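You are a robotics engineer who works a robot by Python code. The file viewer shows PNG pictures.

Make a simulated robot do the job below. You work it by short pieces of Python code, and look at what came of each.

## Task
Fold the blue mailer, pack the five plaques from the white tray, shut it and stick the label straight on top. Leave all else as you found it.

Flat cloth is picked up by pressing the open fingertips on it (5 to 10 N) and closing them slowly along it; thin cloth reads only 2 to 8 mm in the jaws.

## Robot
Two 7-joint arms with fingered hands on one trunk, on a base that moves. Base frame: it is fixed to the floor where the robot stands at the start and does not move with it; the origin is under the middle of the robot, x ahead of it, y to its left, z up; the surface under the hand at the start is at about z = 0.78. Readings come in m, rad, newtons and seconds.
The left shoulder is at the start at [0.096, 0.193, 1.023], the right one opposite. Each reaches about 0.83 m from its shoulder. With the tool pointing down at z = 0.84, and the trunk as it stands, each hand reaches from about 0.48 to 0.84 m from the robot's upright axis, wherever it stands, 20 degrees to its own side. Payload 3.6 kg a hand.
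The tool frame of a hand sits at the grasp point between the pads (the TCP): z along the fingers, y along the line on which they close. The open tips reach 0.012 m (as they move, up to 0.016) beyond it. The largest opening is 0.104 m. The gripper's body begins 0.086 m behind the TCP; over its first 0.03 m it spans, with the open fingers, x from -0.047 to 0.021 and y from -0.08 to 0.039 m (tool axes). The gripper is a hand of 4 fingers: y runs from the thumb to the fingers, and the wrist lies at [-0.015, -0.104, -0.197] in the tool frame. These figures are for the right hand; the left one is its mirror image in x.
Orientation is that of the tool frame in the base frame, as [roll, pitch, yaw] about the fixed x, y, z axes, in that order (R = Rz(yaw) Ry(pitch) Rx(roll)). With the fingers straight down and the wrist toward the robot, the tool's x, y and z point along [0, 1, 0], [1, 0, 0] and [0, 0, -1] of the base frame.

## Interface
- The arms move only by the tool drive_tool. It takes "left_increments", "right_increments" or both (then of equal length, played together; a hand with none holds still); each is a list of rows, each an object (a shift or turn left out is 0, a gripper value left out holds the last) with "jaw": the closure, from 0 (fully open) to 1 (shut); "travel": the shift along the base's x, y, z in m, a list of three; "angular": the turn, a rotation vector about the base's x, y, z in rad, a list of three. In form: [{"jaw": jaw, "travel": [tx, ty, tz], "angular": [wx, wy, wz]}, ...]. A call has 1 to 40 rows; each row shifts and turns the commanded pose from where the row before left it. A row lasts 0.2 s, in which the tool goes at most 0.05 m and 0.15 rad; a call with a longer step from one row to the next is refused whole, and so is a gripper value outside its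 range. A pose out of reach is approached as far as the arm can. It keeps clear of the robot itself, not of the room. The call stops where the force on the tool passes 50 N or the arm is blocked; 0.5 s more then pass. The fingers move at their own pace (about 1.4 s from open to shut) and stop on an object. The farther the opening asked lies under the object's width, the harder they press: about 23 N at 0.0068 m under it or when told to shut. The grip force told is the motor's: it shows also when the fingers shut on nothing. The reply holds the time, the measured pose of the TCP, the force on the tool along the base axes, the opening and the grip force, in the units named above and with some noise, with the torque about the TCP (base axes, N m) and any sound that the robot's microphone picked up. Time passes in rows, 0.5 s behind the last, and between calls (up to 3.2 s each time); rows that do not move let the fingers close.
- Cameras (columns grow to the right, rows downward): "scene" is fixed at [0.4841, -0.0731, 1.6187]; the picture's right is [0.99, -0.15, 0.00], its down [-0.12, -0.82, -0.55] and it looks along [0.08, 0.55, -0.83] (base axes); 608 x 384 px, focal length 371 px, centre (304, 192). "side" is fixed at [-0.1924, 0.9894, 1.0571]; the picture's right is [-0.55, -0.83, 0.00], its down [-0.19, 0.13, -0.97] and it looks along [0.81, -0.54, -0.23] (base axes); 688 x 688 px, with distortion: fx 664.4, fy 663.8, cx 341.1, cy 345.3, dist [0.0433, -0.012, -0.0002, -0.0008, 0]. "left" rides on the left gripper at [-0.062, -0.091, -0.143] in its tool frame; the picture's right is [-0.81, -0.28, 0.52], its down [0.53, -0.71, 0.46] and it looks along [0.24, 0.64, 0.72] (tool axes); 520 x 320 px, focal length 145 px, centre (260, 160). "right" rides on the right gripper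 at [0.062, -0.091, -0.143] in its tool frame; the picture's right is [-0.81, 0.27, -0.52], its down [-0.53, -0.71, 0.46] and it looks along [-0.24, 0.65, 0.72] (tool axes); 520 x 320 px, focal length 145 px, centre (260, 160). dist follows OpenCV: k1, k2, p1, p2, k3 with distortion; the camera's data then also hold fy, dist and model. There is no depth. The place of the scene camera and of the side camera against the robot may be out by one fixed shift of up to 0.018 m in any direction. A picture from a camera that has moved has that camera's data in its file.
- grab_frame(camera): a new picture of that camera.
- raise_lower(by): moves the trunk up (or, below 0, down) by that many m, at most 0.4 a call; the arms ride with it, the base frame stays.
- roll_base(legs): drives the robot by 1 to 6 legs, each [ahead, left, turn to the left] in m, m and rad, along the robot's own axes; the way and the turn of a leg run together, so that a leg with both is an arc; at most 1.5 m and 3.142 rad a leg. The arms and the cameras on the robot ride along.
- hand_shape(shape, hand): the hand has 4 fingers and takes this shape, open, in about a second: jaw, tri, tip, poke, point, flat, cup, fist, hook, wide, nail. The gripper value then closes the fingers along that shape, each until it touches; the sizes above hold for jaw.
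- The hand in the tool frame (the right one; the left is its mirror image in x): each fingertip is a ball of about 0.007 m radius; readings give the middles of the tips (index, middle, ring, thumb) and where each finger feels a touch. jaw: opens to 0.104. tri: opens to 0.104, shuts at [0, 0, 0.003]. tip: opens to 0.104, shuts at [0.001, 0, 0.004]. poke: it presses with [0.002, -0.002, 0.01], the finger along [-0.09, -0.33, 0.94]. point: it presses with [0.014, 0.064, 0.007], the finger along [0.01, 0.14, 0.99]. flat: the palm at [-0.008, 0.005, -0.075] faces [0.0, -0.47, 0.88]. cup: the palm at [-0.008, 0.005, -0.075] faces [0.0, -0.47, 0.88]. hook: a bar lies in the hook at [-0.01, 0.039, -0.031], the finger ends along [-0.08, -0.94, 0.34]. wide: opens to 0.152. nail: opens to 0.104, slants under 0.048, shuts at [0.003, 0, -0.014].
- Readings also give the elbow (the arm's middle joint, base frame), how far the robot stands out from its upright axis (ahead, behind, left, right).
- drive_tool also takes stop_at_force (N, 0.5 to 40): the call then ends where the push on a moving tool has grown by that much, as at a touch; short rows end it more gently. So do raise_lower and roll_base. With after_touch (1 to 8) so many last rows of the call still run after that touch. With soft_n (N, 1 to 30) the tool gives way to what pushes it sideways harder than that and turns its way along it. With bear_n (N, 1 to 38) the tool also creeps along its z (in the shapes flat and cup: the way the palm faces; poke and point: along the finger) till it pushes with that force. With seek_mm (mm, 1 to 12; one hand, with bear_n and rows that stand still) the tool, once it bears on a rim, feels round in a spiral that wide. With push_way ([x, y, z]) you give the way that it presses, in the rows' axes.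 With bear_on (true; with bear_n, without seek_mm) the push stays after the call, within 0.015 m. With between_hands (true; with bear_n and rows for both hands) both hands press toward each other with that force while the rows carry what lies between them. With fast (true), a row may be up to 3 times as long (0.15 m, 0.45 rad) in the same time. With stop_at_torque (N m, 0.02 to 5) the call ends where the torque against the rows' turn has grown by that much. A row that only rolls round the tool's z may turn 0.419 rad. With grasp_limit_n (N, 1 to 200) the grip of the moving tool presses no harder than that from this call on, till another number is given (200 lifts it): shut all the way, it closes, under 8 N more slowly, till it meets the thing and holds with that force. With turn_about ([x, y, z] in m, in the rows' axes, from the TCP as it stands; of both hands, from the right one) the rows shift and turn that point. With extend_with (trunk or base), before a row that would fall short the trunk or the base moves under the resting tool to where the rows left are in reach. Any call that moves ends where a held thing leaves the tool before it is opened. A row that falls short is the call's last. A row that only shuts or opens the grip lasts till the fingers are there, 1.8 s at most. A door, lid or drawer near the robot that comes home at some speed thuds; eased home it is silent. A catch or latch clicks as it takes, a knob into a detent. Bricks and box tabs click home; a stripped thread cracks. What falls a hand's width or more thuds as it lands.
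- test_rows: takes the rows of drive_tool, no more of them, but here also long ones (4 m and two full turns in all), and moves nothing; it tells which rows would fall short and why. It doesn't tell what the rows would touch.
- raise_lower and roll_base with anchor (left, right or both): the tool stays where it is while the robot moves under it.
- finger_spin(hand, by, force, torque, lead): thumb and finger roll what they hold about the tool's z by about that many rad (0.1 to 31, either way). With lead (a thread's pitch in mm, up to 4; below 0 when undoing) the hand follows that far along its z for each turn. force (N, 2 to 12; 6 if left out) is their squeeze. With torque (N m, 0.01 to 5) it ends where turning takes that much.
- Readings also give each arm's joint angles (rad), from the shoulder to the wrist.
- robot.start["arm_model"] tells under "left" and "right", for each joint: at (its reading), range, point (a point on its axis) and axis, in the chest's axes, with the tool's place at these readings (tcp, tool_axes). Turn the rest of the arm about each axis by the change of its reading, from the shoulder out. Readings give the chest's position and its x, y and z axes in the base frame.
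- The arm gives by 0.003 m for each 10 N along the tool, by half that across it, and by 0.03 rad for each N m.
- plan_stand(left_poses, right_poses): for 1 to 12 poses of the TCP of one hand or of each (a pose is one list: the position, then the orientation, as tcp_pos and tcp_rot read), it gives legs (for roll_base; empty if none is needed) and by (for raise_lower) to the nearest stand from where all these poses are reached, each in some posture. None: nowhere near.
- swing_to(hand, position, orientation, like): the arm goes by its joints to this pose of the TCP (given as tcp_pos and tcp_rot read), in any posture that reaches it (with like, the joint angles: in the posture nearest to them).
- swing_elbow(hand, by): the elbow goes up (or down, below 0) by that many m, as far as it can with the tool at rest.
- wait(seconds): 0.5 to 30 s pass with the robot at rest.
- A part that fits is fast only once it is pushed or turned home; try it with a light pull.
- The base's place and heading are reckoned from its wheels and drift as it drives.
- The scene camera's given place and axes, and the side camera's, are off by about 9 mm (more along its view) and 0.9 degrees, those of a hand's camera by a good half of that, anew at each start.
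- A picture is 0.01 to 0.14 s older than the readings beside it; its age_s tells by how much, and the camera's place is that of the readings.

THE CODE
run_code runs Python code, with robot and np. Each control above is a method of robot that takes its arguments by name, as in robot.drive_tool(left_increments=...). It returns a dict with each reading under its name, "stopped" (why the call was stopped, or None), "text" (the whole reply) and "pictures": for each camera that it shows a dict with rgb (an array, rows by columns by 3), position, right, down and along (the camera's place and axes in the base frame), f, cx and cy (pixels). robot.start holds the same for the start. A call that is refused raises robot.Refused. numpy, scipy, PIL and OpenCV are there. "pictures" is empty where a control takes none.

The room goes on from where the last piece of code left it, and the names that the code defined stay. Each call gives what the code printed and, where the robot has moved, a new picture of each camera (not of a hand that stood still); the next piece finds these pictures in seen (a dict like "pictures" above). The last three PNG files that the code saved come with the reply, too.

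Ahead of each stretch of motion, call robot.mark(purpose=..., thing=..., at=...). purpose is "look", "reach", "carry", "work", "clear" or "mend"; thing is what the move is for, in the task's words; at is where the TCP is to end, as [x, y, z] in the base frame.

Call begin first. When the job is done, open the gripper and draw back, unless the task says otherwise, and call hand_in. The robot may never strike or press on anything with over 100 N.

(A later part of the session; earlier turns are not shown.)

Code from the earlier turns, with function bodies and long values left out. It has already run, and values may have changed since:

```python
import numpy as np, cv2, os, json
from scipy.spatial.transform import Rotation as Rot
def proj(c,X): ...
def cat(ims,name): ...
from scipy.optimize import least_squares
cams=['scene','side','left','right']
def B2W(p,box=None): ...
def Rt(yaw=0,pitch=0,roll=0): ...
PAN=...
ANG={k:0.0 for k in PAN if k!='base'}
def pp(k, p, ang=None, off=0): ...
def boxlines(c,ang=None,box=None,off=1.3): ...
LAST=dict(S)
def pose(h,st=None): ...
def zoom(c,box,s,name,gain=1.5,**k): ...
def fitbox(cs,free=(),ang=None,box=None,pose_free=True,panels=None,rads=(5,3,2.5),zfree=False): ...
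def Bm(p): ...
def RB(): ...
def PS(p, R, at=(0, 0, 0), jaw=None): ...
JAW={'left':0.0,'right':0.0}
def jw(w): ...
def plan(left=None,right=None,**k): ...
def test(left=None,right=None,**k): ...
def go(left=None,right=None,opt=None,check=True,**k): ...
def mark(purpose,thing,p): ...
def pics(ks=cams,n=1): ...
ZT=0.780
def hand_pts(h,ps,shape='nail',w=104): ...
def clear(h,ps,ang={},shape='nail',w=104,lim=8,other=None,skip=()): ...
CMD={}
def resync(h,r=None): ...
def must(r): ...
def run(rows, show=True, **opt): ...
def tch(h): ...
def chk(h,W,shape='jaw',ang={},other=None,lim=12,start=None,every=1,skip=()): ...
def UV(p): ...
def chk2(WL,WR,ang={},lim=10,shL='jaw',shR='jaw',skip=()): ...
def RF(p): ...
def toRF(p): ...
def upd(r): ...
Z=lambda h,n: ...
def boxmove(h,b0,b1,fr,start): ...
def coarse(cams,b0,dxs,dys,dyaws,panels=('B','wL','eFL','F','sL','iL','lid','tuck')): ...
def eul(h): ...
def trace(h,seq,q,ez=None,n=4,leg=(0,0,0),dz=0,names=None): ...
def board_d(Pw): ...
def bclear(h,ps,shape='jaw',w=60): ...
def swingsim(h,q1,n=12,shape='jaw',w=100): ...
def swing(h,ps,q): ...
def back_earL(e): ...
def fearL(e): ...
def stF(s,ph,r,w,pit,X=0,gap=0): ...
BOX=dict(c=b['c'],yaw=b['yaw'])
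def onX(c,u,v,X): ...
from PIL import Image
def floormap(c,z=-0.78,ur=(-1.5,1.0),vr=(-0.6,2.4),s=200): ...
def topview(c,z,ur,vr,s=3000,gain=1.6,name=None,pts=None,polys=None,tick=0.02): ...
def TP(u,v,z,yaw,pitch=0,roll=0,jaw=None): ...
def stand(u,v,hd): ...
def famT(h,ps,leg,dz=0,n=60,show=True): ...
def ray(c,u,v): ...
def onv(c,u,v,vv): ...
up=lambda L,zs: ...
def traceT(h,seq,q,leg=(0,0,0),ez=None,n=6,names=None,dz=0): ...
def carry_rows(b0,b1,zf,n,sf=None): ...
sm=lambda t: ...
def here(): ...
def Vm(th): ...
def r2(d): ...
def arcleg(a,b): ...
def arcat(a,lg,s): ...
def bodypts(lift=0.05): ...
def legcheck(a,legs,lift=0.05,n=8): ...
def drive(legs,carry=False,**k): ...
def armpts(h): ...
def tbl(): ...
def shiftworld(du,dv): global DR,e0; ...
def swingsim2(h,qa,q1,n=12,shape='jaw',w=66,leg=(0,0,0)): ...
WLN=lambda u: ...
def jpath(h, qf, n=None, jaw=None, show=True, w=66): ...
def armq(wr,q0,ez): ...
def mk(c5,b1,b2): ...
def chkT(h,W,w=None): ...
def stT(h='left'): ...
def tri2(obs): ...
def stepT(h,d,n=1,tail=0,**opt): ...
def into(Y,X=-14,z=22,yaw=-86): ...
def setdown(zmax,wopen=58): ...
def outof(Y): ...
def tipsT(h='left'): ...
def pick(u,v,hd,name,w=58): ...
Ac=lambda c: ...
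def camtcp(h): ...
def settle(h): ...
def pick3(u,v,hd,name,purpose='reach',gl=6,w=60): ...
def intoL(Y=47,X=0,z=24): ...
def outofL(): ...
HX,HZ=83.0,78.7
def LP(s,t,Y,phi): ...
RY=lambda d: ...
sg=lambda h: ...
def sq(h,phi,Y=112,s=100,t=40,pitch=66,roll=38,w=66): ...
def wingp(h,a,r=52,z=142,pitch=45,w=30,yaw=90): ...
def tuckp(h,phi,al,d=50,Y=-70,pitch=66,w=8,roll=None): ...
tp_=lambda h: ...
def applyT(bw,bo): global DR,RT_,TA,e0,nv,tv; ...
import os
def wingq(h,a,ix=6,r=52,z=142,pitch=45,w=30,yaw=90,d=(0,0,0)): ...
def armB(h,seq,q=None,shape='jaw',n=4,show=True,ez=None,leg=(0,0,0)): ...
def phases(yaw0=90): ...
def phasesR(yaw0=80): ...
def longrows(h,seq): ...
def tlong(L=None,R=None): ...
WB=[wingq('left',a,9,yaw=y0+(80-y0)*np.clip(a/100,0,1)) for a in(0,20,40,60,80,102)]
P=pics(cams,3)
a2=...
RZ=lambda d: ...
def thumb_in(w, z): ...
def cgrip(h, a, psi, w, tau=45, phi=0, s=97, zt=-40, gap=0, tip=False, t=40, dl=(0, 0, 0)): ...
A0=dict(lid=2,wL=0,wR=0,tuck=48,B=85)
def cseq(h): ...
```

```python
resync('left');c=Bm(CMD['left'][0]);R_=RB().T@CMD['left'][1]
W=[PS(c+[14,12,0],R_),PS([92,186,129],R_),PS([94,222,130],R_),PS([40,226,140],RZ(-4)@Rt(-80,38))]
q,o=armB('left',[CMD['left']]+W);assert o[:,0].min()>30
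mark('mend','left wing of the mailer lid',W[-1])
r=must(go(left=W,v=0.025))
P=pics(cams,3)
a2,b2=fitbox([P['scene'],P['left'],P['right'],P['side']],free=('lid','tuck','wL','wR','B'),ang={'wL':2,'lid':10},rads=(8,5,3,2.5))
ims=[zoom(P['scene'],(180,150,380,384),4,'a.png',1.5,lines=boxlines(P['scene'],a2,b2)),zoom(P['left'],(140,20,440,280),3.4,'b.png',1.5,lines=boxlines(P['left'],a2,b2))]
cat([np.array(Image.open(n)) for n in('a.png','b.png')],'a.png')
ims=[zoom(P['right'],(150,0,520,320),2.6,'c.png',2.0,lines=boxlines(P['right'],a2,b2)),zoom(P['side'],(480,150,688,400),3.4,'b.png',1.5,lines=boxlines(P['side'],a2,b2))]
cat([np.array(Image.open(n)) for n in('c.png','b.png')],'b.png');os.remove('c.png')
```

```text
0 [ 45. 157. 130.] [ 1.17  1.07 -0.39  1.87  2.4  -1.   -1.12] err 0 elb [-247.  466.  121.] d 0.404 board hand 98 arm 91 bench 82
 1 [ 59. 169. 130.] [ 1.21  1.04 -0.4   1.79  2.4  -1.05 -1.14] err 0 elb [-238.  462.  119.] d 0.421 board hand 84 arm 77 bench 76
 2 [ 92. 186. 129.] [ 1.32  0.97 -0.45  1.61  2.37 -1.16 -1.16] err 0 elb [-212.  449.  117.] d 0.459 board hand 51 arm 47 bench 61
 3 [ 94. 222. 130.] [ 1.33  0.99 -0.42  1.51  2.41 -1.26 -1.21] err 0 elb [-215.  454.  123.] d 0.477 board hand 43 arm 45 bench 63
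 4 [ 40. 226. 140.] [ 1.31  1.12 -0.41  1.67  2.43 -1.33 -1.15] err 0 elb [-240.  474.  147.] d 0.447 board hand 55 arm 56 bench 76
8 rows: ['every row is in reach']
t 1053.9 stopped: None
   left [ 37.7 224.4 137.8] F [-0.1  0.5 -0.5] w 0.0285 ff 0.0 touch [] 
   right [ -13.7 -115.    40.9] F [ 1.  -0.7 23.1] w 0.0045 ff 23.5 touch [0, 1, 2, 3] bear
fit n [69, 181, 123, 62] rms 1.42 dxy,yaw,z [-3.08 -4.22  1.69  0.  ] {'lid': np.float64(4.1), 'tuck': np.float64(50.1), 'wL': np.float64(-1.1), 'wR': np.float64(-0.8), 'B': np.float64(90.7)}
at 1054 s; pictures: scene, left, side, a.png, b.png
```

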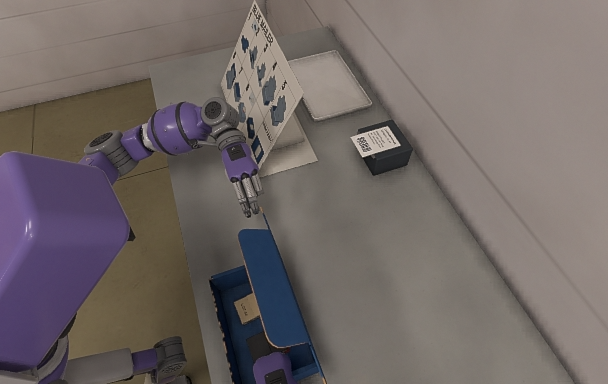

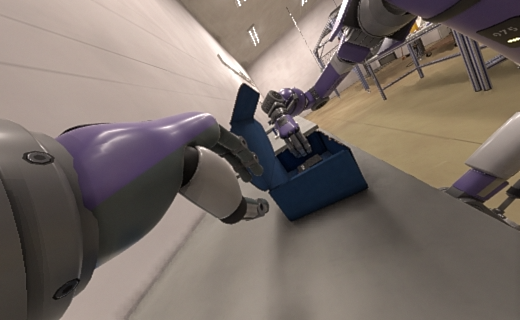

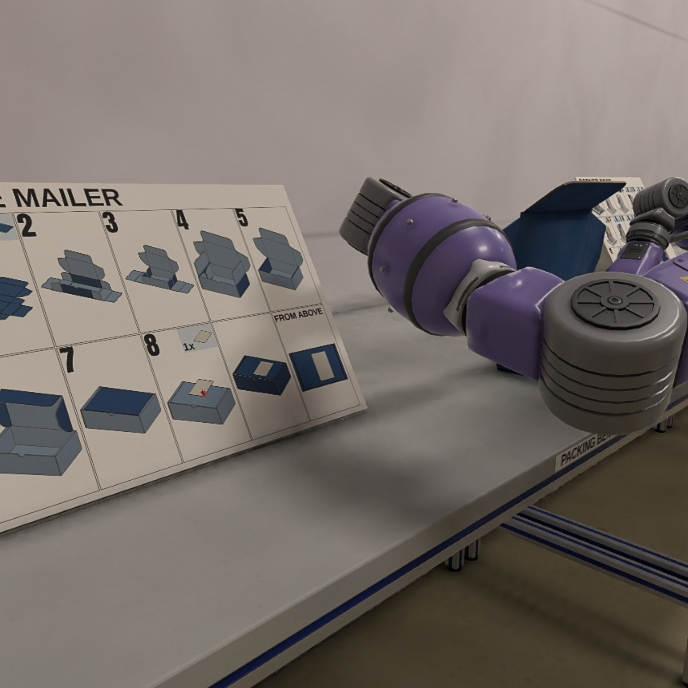

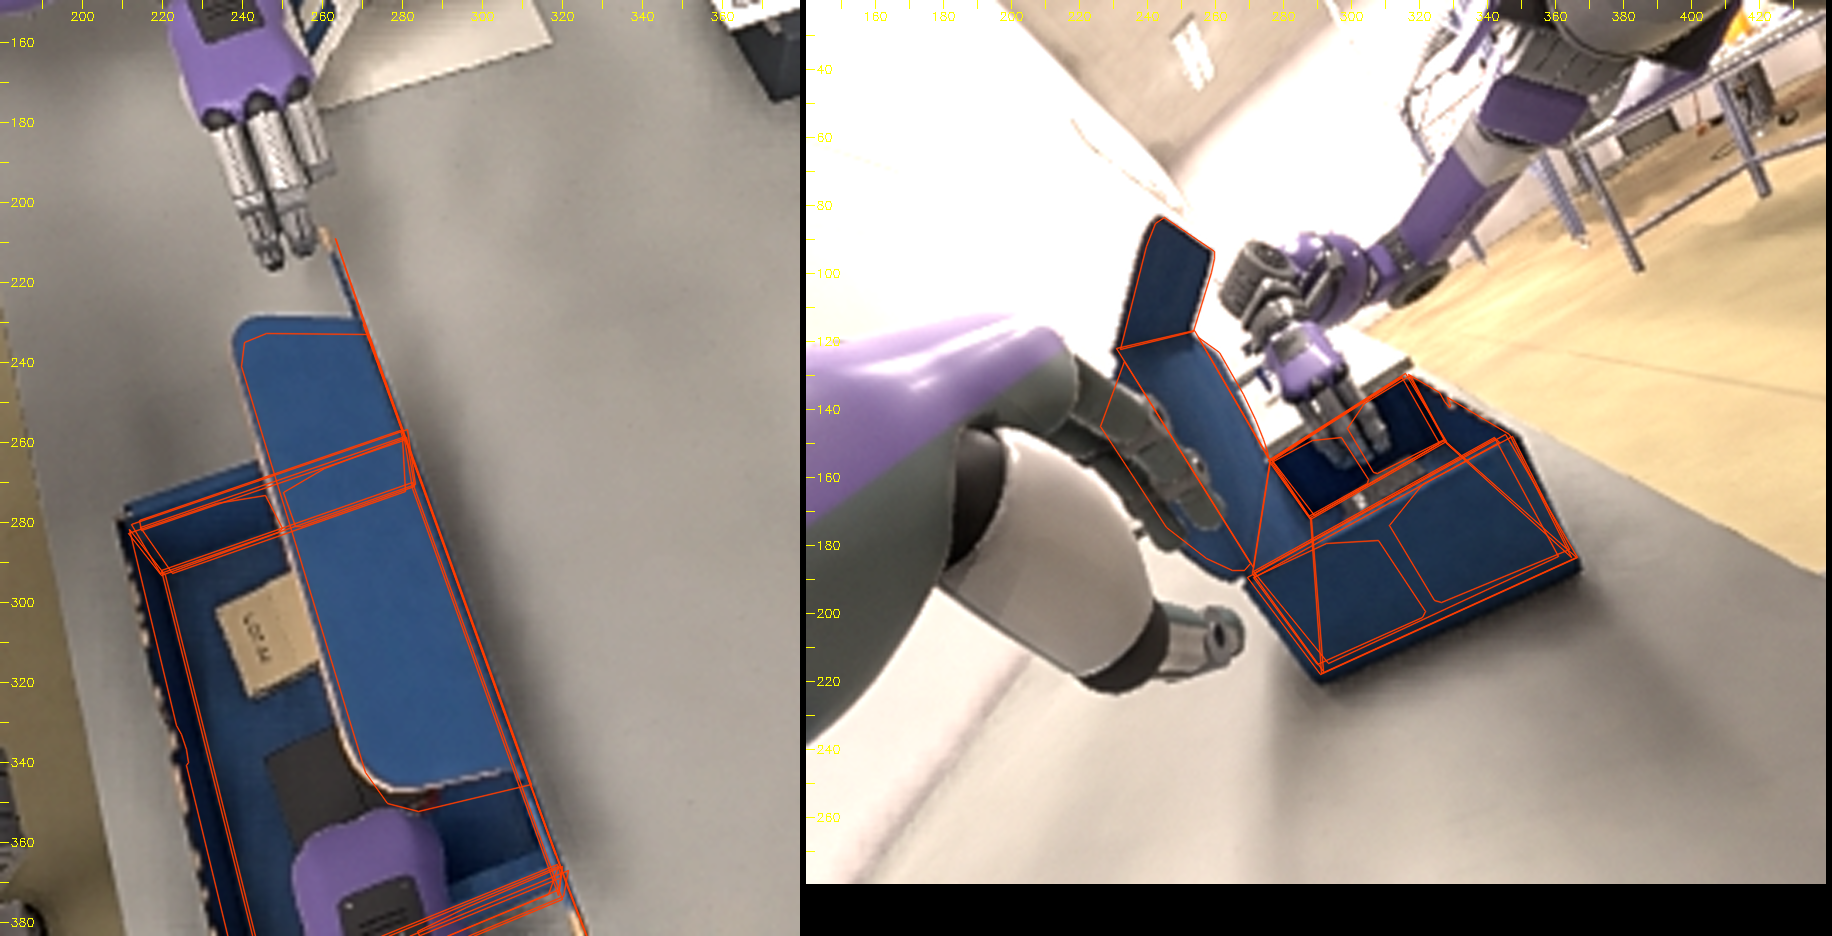

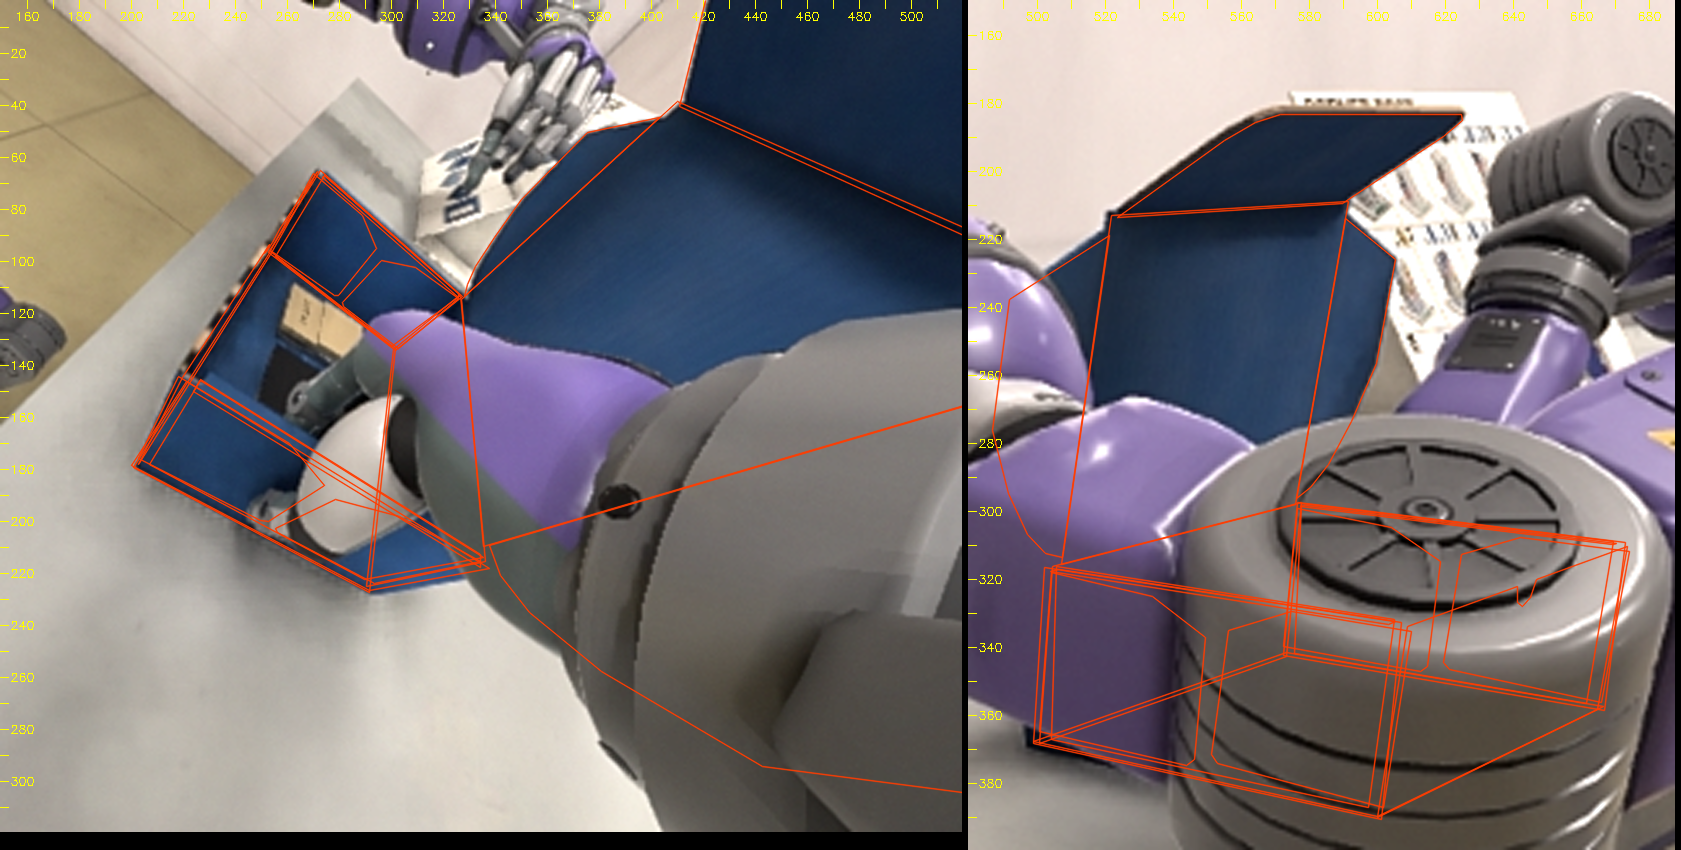

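```python
BOX['c']=BOX['c']+RB()@np.array([-3,0,0])/1000;BOX['yaw']+=np.radians(1.9)
ANG.update(B=90,lid=4.5,tuck=49,wL=-1,wR=-1)
settle('right');c=Bm(CMD['right'][0]);R_=RB().T@CMD['right'][1]
W=[PS(c+[0,0,25],R_,jaw=jw(30)),PS([c[0]-2,c[1]-6,106],Rt(90,4),jaw=jw(30)),PS([-20,-165,140],RZ(10)@RY(-15)@Rt(90,4),jaw=jw(70)),PS([-10,-190,165],RZ(20)@RY(-28)@Rt(90,0),jaw=jw(100))]
J0=JAW['right'];JAW['right']=jw(30);chk('right',W,lim=9,skip=('iR','eFR','eBR'));rows=plan(right=W);assert test(right=W);JAW['right']=J0
rows['right_increments']=[dict(jaw=jw(30))]+rows['right_increments']
mark('reach','right wing of the mailer lid',W[-1])
print(clear('left',pose('left'),shape='jaw',w=104,lim=20))
```

```text
settle right [-0.6 -1.9 -0. ] vs cmd [-2.2 -2.9  4.1]
9 rows: ['every row is in reach']
['f-wL -0']
at 1054 s; pictures: scene, side
```

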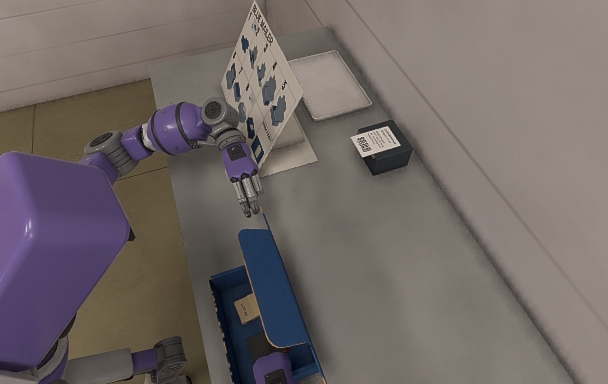

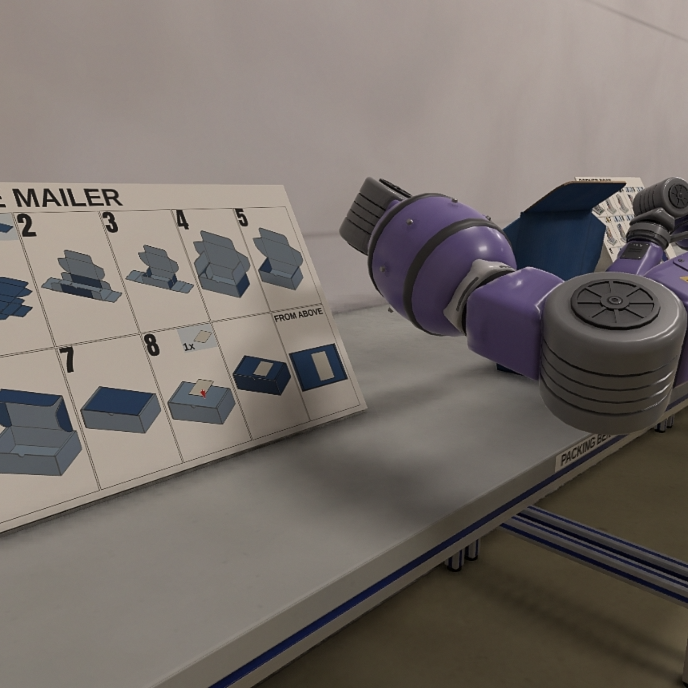

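```python
def sethinge():
    global HX,HZ
    p=pp('B',[(155,0)],ANG,0)[0];p=(p-[0,0,ZT])*1000 if abs(p).max()<2 else p;HX,HZ=p[0],p[2];print('hinge',HX,HZ)
sethinge()
PHI0=ANG['B']-90+ANG['lid']
wait=lambda h:cgrip(h,0,34,96,phi=PHI0,s=100,zt=-36,dl=(-62,sg(h)*22,22))
WR=[PS(c+[0,0,25],R_,jaw=jw(30)),PS([c[0]-2,c[1]-6,106],Rt(90,4),jaw=jw(30)),PS([-15,-140,140],RZ(12)@RY(-18)@Rt(90,2),jaw=jw(60)),wait('right')]
settle('left')
WL=[PS([5,205,155],RZ(-12)@RY(-15)@Rt(-86,22),jaw=jw(45)),wait('left')]
print(Bm(wait('left')[0]).round())
J0=JAW['right'];JAW['right']=jw(30);chk2(WL,WR,lim=12,skip=('iR','eFR','eBR'));rows=plan(WL,WR);print(test(WL,WR));JAW['right']=J0
armB('left',[CMD['left']]+WL);armB('right',[CMD['right']]+WR);
print(clear('left',wait('left'),shape='jaw',w=104,lim=25))
```

```text
hinge 76.0 -704.0000000000001
settle left [-3.3 -0.4  1. ] vs cmd [-5.4 -2.3 -1.2]
[   6.  150. -608.]
0 L [ 45. 223. 139.] [] R [ -15. -116.   41.] ['th-sR 10']
1 L [ 38. 220. 144.] [] R [ -15. -116.   60.] ['th-sR 10', 'th-tR 11']
2 L [ 30. 217. 148.] [] R [ -16. -118.   83.] ['th-sR 11', 'th-tR 11', 'f-tR 9']
14 L [  1. 179.  78.] [] R [  -9. -144.   91.] ['f-sR 7', 'f-tR 2']
15 L [  1. 176.  57.] ['f-sL 8', 'f-tL 8'] R [  -8. -145.   74.] ['f-sR 3', 'f-tR -3']
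16 L [  1. 174.  33.] ['f-eFL 10', 'f-eBL 7', 'f-sL 4', 'f-tL 11', 'f-iL 10'] R [  -7. -145.   53.] ['f-sR 1', 'f-tR -5']
17 L [  0. 171.   6.] ['f-base 9', 'f-eFL 6', 'f-eBL 3', 'f-sL 0', 'f-iL 6', 'th-table -12'] R [  -5. -146.   29.] ['palm-sR 5', 'f-sR -8', 'palm-tR 5', 'f-tR -6']
18 L [  0. 168. -23.] ['f-base -4', 'f-eFL 5', 'f-eBL 1', 'f-sL -4', 'f-iL 3', 'th-table -41'] R [  -4. -146.    2.] ['f-base -5', 'palm-F 10', 'palm-sR -8', 'f-sR -8', 'palm-tR -8', 'f-tR -8', 'f-table -9']
19 L [  0. 166. -55.] ['f-base 2', 'f-eFL 6', 'f-sL 2', 'f-iL 8', 'th-table -72'] R [  -4. -147.  -28.] ['f-base -7', 'palm-F 10', 'f-F 12', 'palm-sR -6', 'f-sR -9', 'palm-tR 5', 'f-table -39']
20 L [  0. 163. -89.] ['th-table -105'] R [  -3. -147.  -60.] ['palm-base 1', 'f-base -9', 'palm-F 10', 'palm-sR -5', 'f-sR -8', 'f-table -72']
21 L [   0.  161. -125.] ['th-table -141'] R [  -2. -148.  -95.] ['palm-base -0', 'f-base 7', 'palm-sR -0', 'f-sR 7', 'f-table -107']
22 L [   0.  159. -163.] ['th-table -178'] R [  -1. -148. -133.] ['f-table -145']
23 L [   0.  158. -202.] ['th-table -216'] R [  -0. -148. -172.] ['f-table -185']
24 L [   1.  156. -243.] ['th-table -256'] R [   1. -148. -214.] ['f-table -227']
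25 L [   1.  155. -284.] ['th-table -297'] R [   2. -149. -257.] ['f-table -270']
26 L [   1.  153. -327.] ['th-table -339'] R [   2. -149. -301.] ['f-table -315']
27 L [   2.  152. -369.] ['th-table -380'] R [   3. -149. -346.] ['f-table -360']
28 L [   2.  152. -412.] ['f-table -424'] R [   3. -149. -392.] ['f-table -406']
29 L [   3.  151. -454.] ['f-table -466'] R [   4. -149. -437.] ['f-table -452']
30 L [   4.  150. -495.] ['f-table -508'] R [   4. -149. -482.] ['f-table -497']
31 L [   4.  150. -534.] ['f-table -549'] R [   5. -150. -526.] ['f-table -541']
32 L [   5.  150. -572.] ['f-table -587'] R [   5. -150. -568.] ['f-table -584']
33 L [   6.  150. -608.] ['f-table -624'] R [   6. -150. -608.] ['f-table -624']
33 rows: ['left hand would fall short: row 28, 29, 30, 31, 32, 33 (row 28: joint 7 at its end (1 is at the shoulder); short by 0.028 m and 0.017 rad; the last pose is in reach with the trunk moved by -0.2 m; with extend_with the robot looks for a place from which the rows are in reach)', 'right hand would fall short: row 29, 30, 31, 32, 33 (row 29: the arm is stretched; short by 0.022 m and 0.017 rad; the last pose is in reach with the trunk moved by -0.25 m; with extend_with the robot looks for a place from which the rows are in reach)']
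False
 0 [ 45. 223. 139.] [ 1.28  1.13 -0.38  1.69  2.43 -1.33 -1.15] err 0 elb [-224.  483.  146.] d 0.443 board hand 92 arm 92 bench 102
 1 [  5. 205. 155.] [ 1.37  1.2  -0.37  1.94  2.29 -1.36 -1.18] err 0 elb [-229.  492.  171.] d 0.388 board hand 108 arm 107 bench 109
 2 [   6.  150. -608.] [ 0.92 -0.01 -0.32  0.44  1.58 -0.81 -2.97] err 344 elb [-223.  193.  -46.] d 0.598 board hand 22 arm 21 bench -68
 0 [ -15. -116.   41.] [ 1.56  0.99 -0.81  2.13 -1.42  1.36  2.58] err 0 elb [-185. -429.  147.] d 0.342 board hand 469 arm 588 bench 80
 1 [ -15. -116.   66.] [ 1.61  0.98 -0.78  2.13 -1.38  1.4   2.61] err 0 elb [-178. -428.  155.] d 0.343 board hand 469 arm 588 bench 82
 2 [ -17. -122.  106.] [ 1.66  1.   -0.72  2.1  -1.24  1.44  2.58] err 0 elb [-178. -432.  167.] d 0.350 board hand 475 arm 597 bench 90
 3 [ -15. -140.  140.] [ 1.66  1.08 -0.59  2.19 -1.22  1.42  2.29] err 0 elb [-198. -448.  181.] d 0.328 board hand 490 arm 621 bench 103
 4 [   6. -150. -608.] [ 0.87  0.12 -0.21  0.15 -1.55  0.87 -0.79] err 249 elb [-245. -210.  -51.] d 0.603 board hand 491 arm 571 bench -68
['f-table -624']
at 1054 s; pictures: scene, side
```

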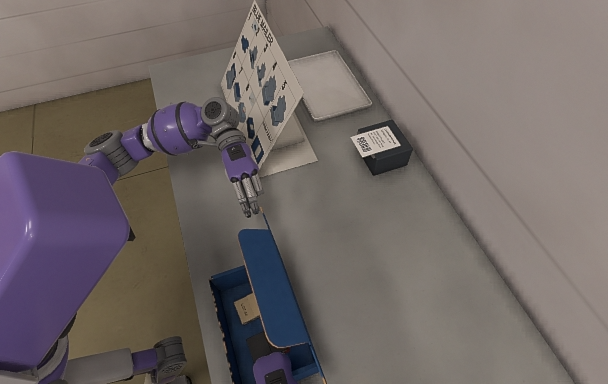

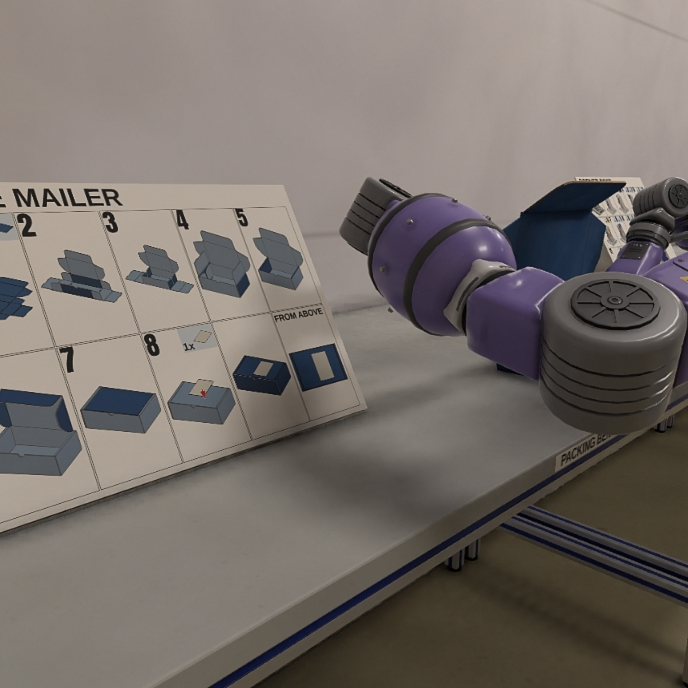

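```python
print(pp('B',[(155,0)],ANG,0),pp('B',[(155,0)],{**ANG,'B':85},0),pp('lid',[(303,0)],ANG,0),PAN['B'])
```

```text
[0.076  0.     0.8603] [0.0828853  0.         0.85999938] [0.06438805 0.         1.00784377] ('base', (76, 0), (0, -1, 0), [(76, 116.5), (155, 116.5), (155, -116.5), (76, -116.5)])
at 1054 s; pictures: none, as the robot has not moved
```

```python
def sethinge():
    global HX,HZ
    p=(pp('B',[(155,0)],ANG,0)-[0,0,ZT])*1000;HX,HZ=p[0],p[2];print('hinge',HX,HZ);assert 70<HZ<90
sethinge()
WR=[PS(c+[0,0,25],R_,jaw=jw(30)),PS([c[0]-2,c[1]-6,106],Rt(90,4),jaw=jw(30)),PS([-15,-140,140],RZ(12)@RY(-18)@Rt(90,2),jaw=jw(60)),wait('right')]
WL=[PS([5,205,155],RZ(-12)@RY(-15)@Rt(-86,22),jaw=jw(45)),wait('left')]
print(Bm(wait('left')[0]).round())
J0=JAW['right'];JAW['right']=jw(30);chk2(WL,WR,lim=12,skip=('iR','eFR','eBR'));rows=plan(WL,WR);print(test(WL,WR));JAW['right']=J0
armB('left',[CMD['left']]+WL);armB('right',[CMD['right']]+WR);
print(clear('left',wait('left'),shape='jaw',w=104,lim=25))
```

```text
hinge 76.0 80.29999999999993
[  6. 150. 176.]
0 L [ 45. 223. 139.] [] R [ -15. -116.   41.] ['th-sR 10']
1 L [ 37. 221. 141.] [] R [ -15. -116.   61.] ['th-sR 10', 'th-tR 11']
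2 L [ 27. 218. 144.] [] R [ -16. -118.   87.] ['f-tR 9']
14 rows: ['every row is in reach']
True
 0 [ 45. 223. 139.] [ 1.28  1.13 -0.38  1.69  2.43 -1.33 -1.15] err 0 elb [-224.  483.  146.] d 0.443 board hand 92 arm 92 bench 102
 1 [  5. 205. 155.] [ 1.37  1.2  -0.37  1.94  2.29 -1.36 -1.18] err 0 elb [-229.  492.  171.] d 0.388 board hand 108 arm 107 bench 109
 2 [  6. 150. 176.] [ 1.39  1.15 -0.31  2.26  2.01 -1.22 -1.49] err 0 elb [-220.  487.  166.] d 0.310 board hand 182 arm 181 bench 118
 0 [ -15. -116.   41.] [ 1.56  0.99 -0.81  2.13 -1.42  1.36  2.58] err 0 elb [-185. -429.  147.] d 0.342 board hand 469 arm 588 bench 80
 1 [ -15. -116.   66.] [ 1.61  0.98 -0.78  2.13 -1.38  1.4   2.61] err 0 elb [-178. -428.  155.] d 0.343 board hand 469 arm 588 bench 82
 2 [ -17. -122.  106.] [ 1.66  1.   -0.72  2.1  -1.24  1.44  2.58] err 0 elb [-178. -432.  167.] d 0.350 board hand 475 arm 597 bench 90
 3 [ -15. -140.  140.] [ 1.66  1.08 -0.59  2.19 -1.22  1.42  2.29] err 0 elb [-198. -448.  181.] d 0.328 board hand 490 arm 621 bench 103
 4 [   6. -150.  176.] [ 1.39  1.21 -0.32  2.19 -1.04  1.22  1.52] err 0 elb [-247. -468.  177.] d 0.326 board hand 509 arm 662 bench 121
[]
at 1054 s; pictures: scene, side
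```

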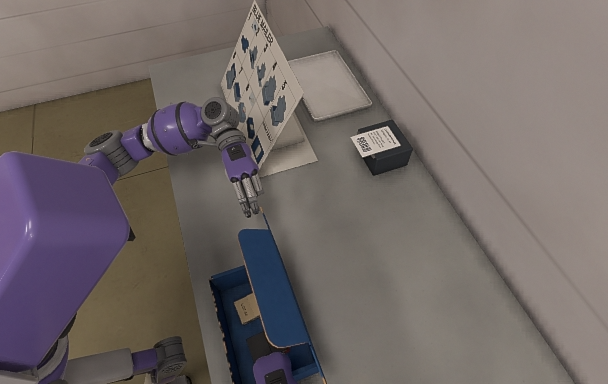

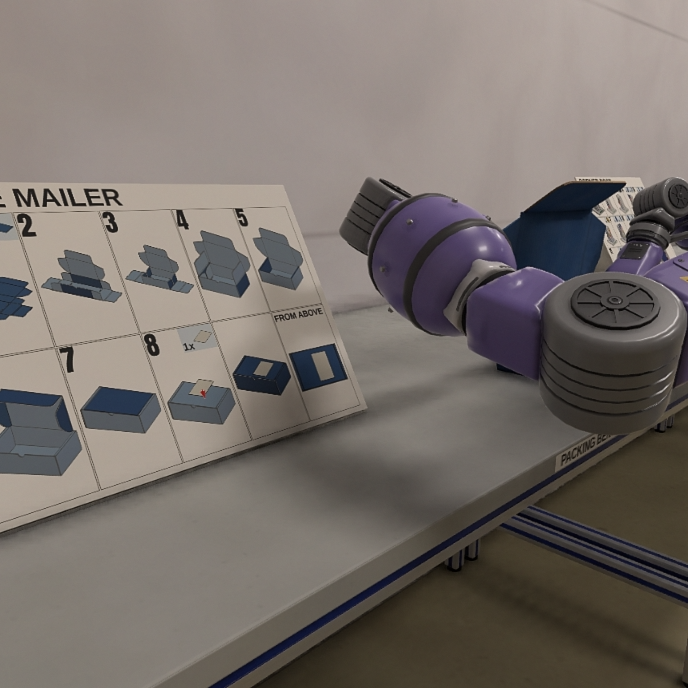

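```python
rows['right_increments']=[dict(jaw=jw(30))]+rows['right_increments'];rows['left_increments']=[dict(travel=[0,0,0])]+rows['left_increments']
mark('reach','both wings of the mailer lid',wait('right'))
r=must(run(rows))
r=robot.hand_shape(shape='jaw',hand='left');upd(r);JAW['left']=0.0
r=drive([[-0.125,-0.012,0.0]],anchor='both')
for h in('left','right'):settle(h);print(Bm(CMD[h][0]).round(1),LAST[h+'_joint angles'],Bm(np.array(LAST[h+'_elbow'])).round())
print(toRF(BOX['c']))
```

```text
!! right off its command by [  0.    0.8 -10.6]
t 1058.5 stopped: None
   left [  9.3 149.4 176.9] F [ 0.2  0.7 -0.7] w 0.0947 ff 0.1 touch [] 
   right [   5.6 -148.8  165.8] F [-0.4  0.9 -0.6] w 0.097 ff 0.0 touch [] 
t 1062.6 None [-0.423  0.114  0.039] []
   left [  8.8 146.1 176.7] F [-1.2 -0.5  0.9] w 0.0986 ff 0.0
   right [   0.8 -151.   164.8] F [ 0.2 -0.4  0.1] w 0.097 ff 0.0
settle left [-1.5 -0.  -0.9] vs cmd [-1.8 -0.1 -0.7]
[  7.3 146.3 175.8] [1.66, 0.846, -0.506, 1.742, 1.866, -1.424, -1.693] [-258.  419.  153.]
settle right [ 2.1 -1.4  0.9] vs cmd [ 2.1 -1.4  0.9]
[   2.6 -152.7  165.7] [1.67, 0.855, -0.562, 1.733, -1.255, 1.401, 1.4] [-276. -418.  159.]
[0.55950866 0.00747232 0.        ]
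at 1063 s; pictures: scene, right, left, side
```

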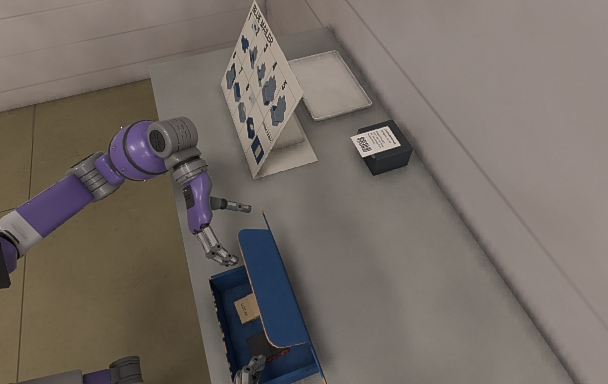

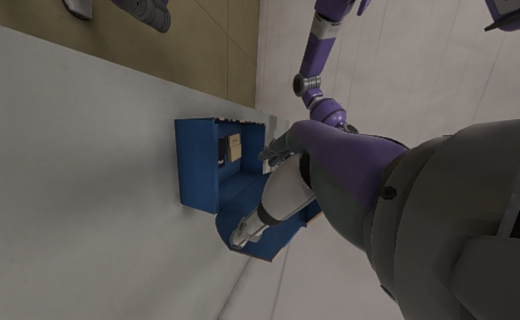

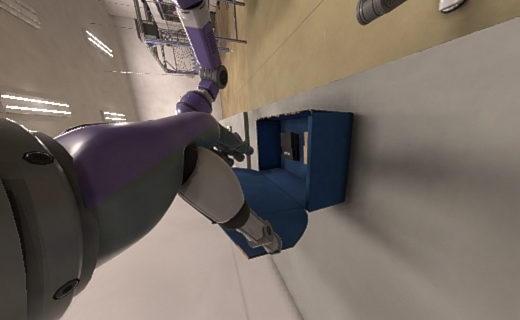

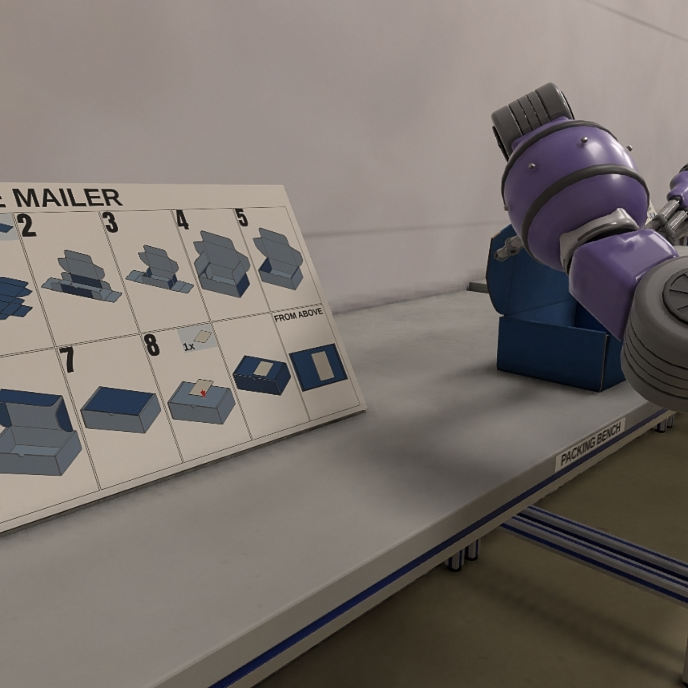

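```python
P=pics(cams,5)
a1,bh=fitbox([P['left'],P['right']],free=('lid','wL','wR','B','F'),rads=(5,3,2.5,2))
a2,bs=fitbox([P['scene'],P['side']],free=('lid','tuck','wL','wR','B'))
ims=[zoom(P['left'],(200,90,380,270),5,'a.png',1.8,lines=boxlines(P['left'],a1,bh)),zoom(P['right'],(160,100,340,280),5,'b.png',2.2,lines=boxlines(P['right'],a1,bh))]
cat([np.array(Image.open(n)) for n in('a.png','b.png')],'a.png')
ims=[zoom(P['scene'],(180,180,380,384),4,'c.png',1.5,lines=boxlines(P['scene'],a2,bs)),zoom(P['side'],(470,190,688,410),3.8,'b.png',1.5,lines=boxlines(P['side'],a2,bs))]
cat([np.array(Image.open(n)) for n in('c.png','b.png')],'b.png');os.remove('c.png')
```

```text
fit n [125, 86] rms 0.98 dxy,yaw,z [-5.33 -4.75 -0.16 -0.  ] {'lid': np.float64(17.8), 'wL': np.float64(-5.3), 'wR': np.float64(1.6), 'B': np.float64(79.3), 'F': np.float64(93.6)}
fit n [69, 70] rms 1.37 dxy,yaw,z [-5.88  9.94 -0.27 -0.  ] {'lid': np.float64(2.8), 'tuck': np.float64(28.3), 'wL': np.float64(-6.1), 'wR': np.float64(-1.0), 'B': np.float64(95.2)}
at 1063 s; pictures: a.png, b.png
```

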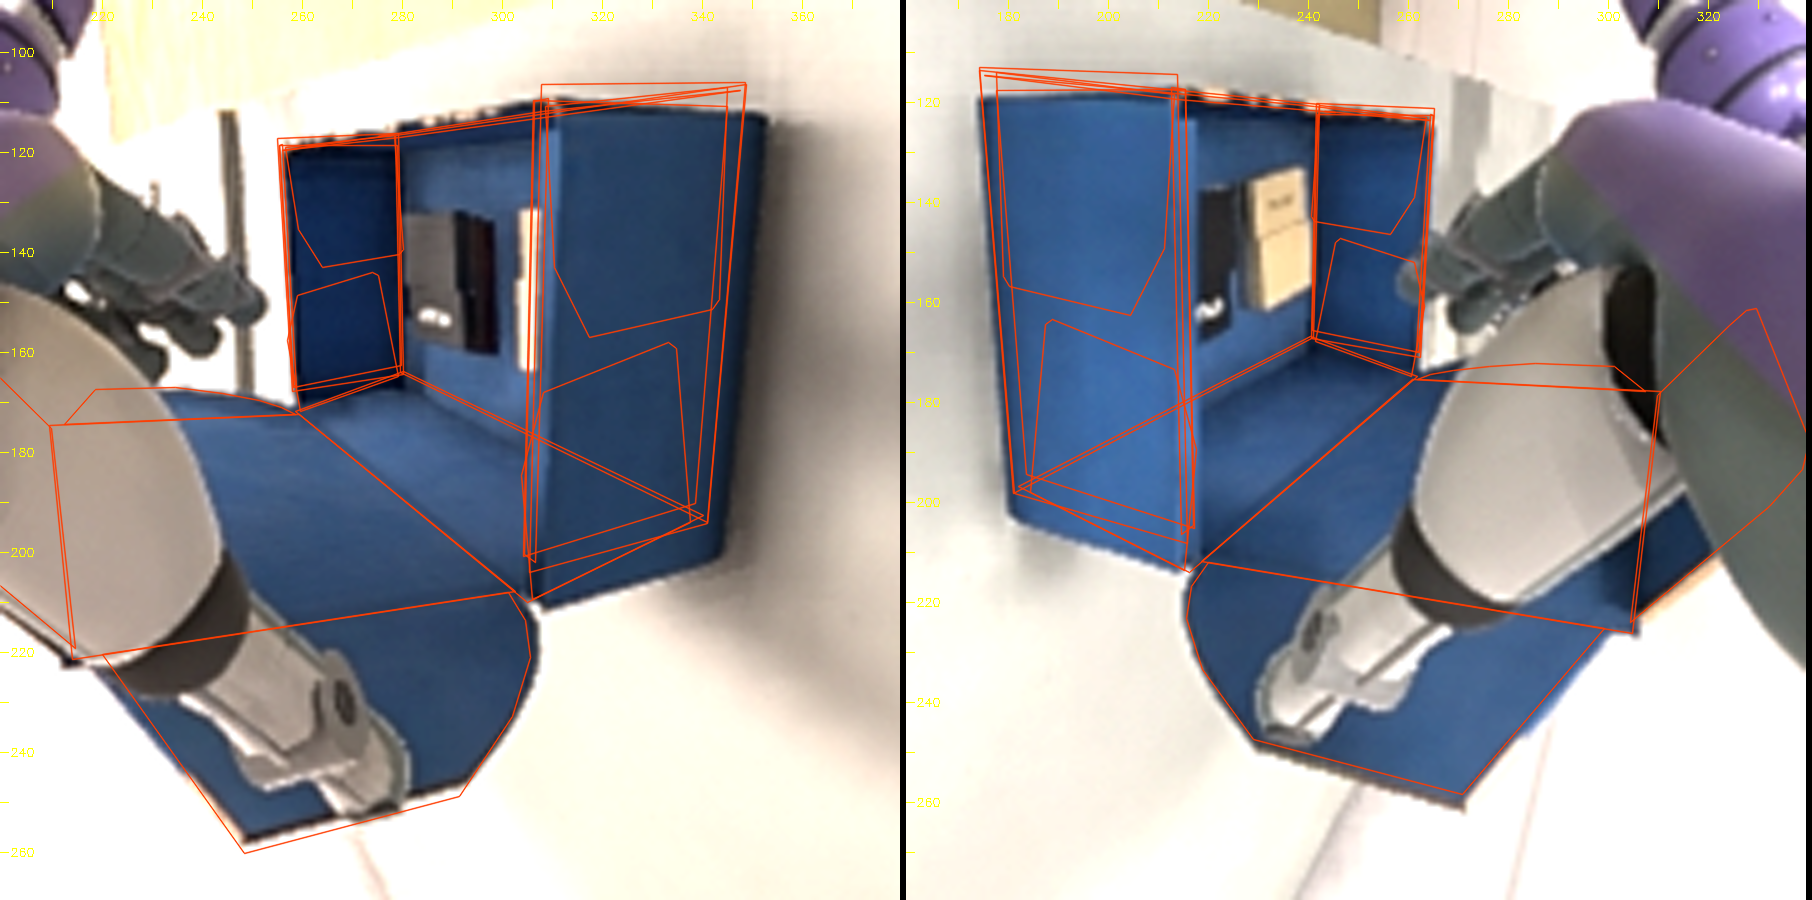

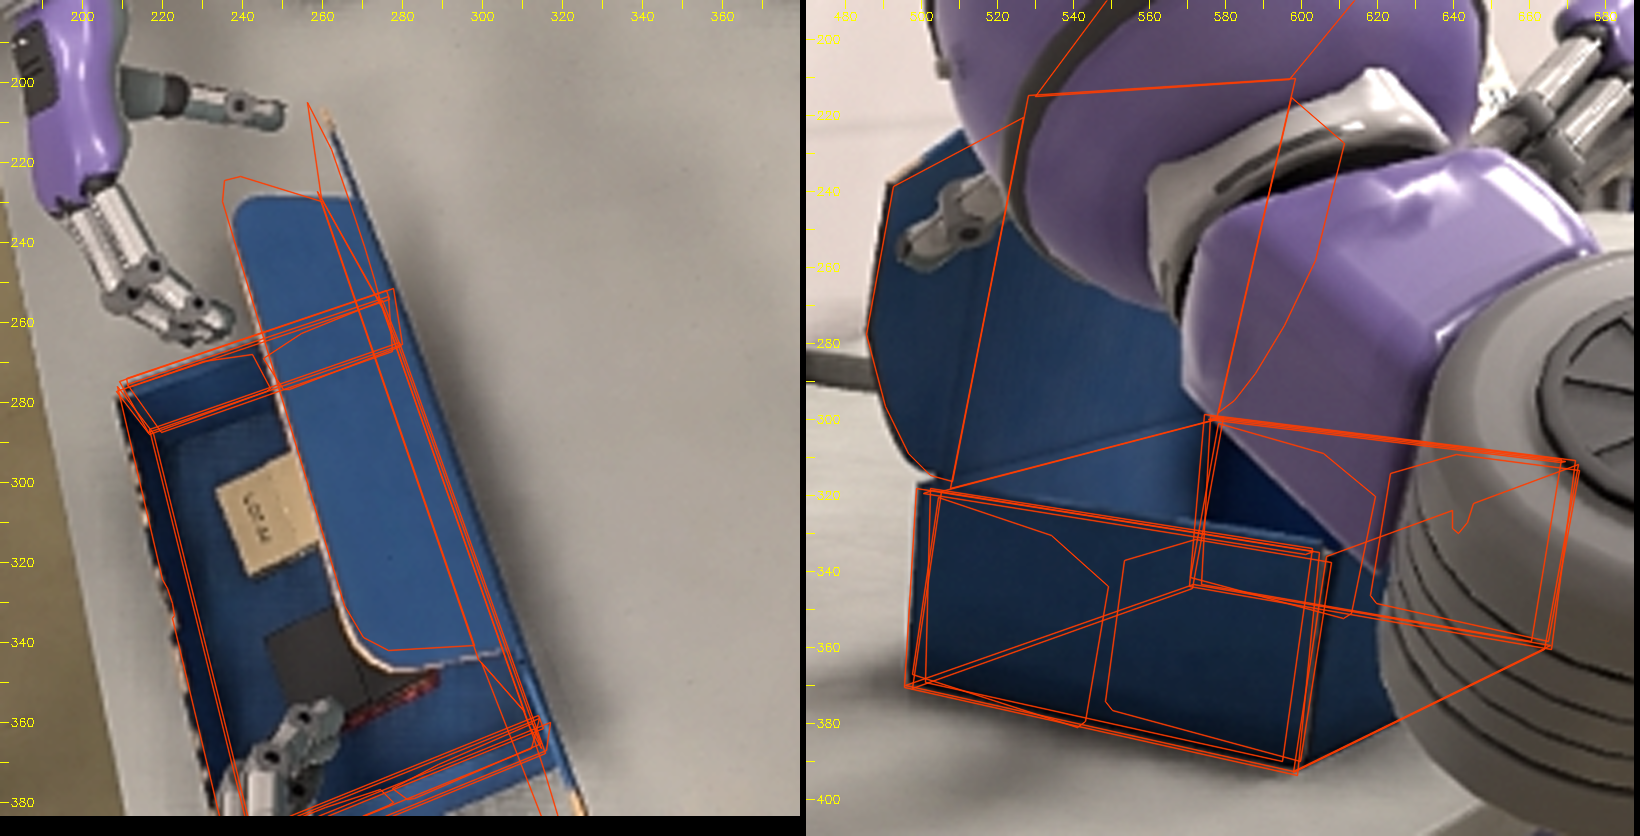

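```python
def solve2(wall,obs,free,ang=None,fixYw=None):
    # wall: (cam,(sx,sy,top),pix) outer corners of side walls ; obs: (cam,panel,flat,off,pix)
    ang={**ANG,**(ang or {})};b0=dict(BOX)
    def un(x): return {**ang,**dict(zip(free,x[5:]))},dict(c=b0['c']+RB()@np.array([x[0],x[1],x[4]])/1000,yaw=b0['yaw']+np.radians(x[2]))
    def f(x):
        a,b=un(x);r=[proj(c,B2W(np.array([sx*77,sy*(122+x[3]),81*top])/1000+[0,0,ZT],b))[0]-u for c,(sx,sy,top),u in wall]
        r+=[proj(c,B2W(pp(k,p,a,off),b))[0]-u for c,k,p,off,u in obs]
        return np.r_[np.concatenate(r),x[:3]*0.01,x[3]*0.3,x[4]*0.3,(x[5:]-[ang[k] for k in free])*0.01]
    s=least_squares(f,np.r_[0,0,0,0,0,[ang[k] for k in free]].astype(float));a,b=un(s.x)
    print({k:round(float(a[k]),1) for k in free},'dx,dy,yaw,dYw,dz',s.x[:5].round(1),'\nres',s.fun[:2*(len(wall)+len(obs))].round(1));b['c'][2]=0;return a,b
cl,cr=P['left'],P['right']
wall=[(cl,(-1,1,0),(353,113)),(cl,(1,1,0),(344.5,200.5)),(cl,(1,1,1),(308,211.5)),(cl,(-1,1,1),(311.5,111)),
      (cr,(-1,-1,0),(174,119)),(cr,(1,-1,0),(180,203)),(cr,(1,-1,1),(215,213.5)),(cr,(-1,-1,1),(213.5,118))]
obs=[(cl,'wL',(272.5,177),-1.3,(248.3,258)),(cl,'wL',(220,177),-1.3,(292,247.5)),(cl,'lid',(303,109.5),-1.3,(212.5,222.5)),
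     (cr,'wR',(272.5,-177),-1.3,(271,261.5)),(cr,'wR',(220,-177),-1.3,(229.5,250)),(cr,'lid',(303,-109.5),-1.3,(306,226))]
a1,bh=solve2(wall,obs,('lid','wL','wR','B'))
ims=[zoom(P['left'],(200,90,380,270),5,'a.png',1.8,lines=boxlines(P['left'],a1,bh)),zoom(P['right'],(160,100,340,280),5,'b.png',2.2,lines=boxlines(P['right'],a1,bh))]
cat([np.array(Image.open(n)) for n in('a.png','b.png')],'a.png');os.remove('b.png')
```

```text
{'lid': 12.2, 'wL': 0.3, 'wR': -2.3, 'B': 85.6} dx,dy,yaw,dYw,dz [ 2.5 -1.8 -0.5  1.  -0.5] 
res [ 0.2 -1.4 -0.3 -0.4 -0.5 -0.5 -0.8  1.9 -1.4 -1.2 -0.6 -0.5  0.1 -0.2 -0.1  1.7  0.2  0.2  0.2 -0.2  1.1  0.6  1.2 -0.5  1.2  0.3 -0.5 -0.4]
at 1063 s; pictures: a.png
```

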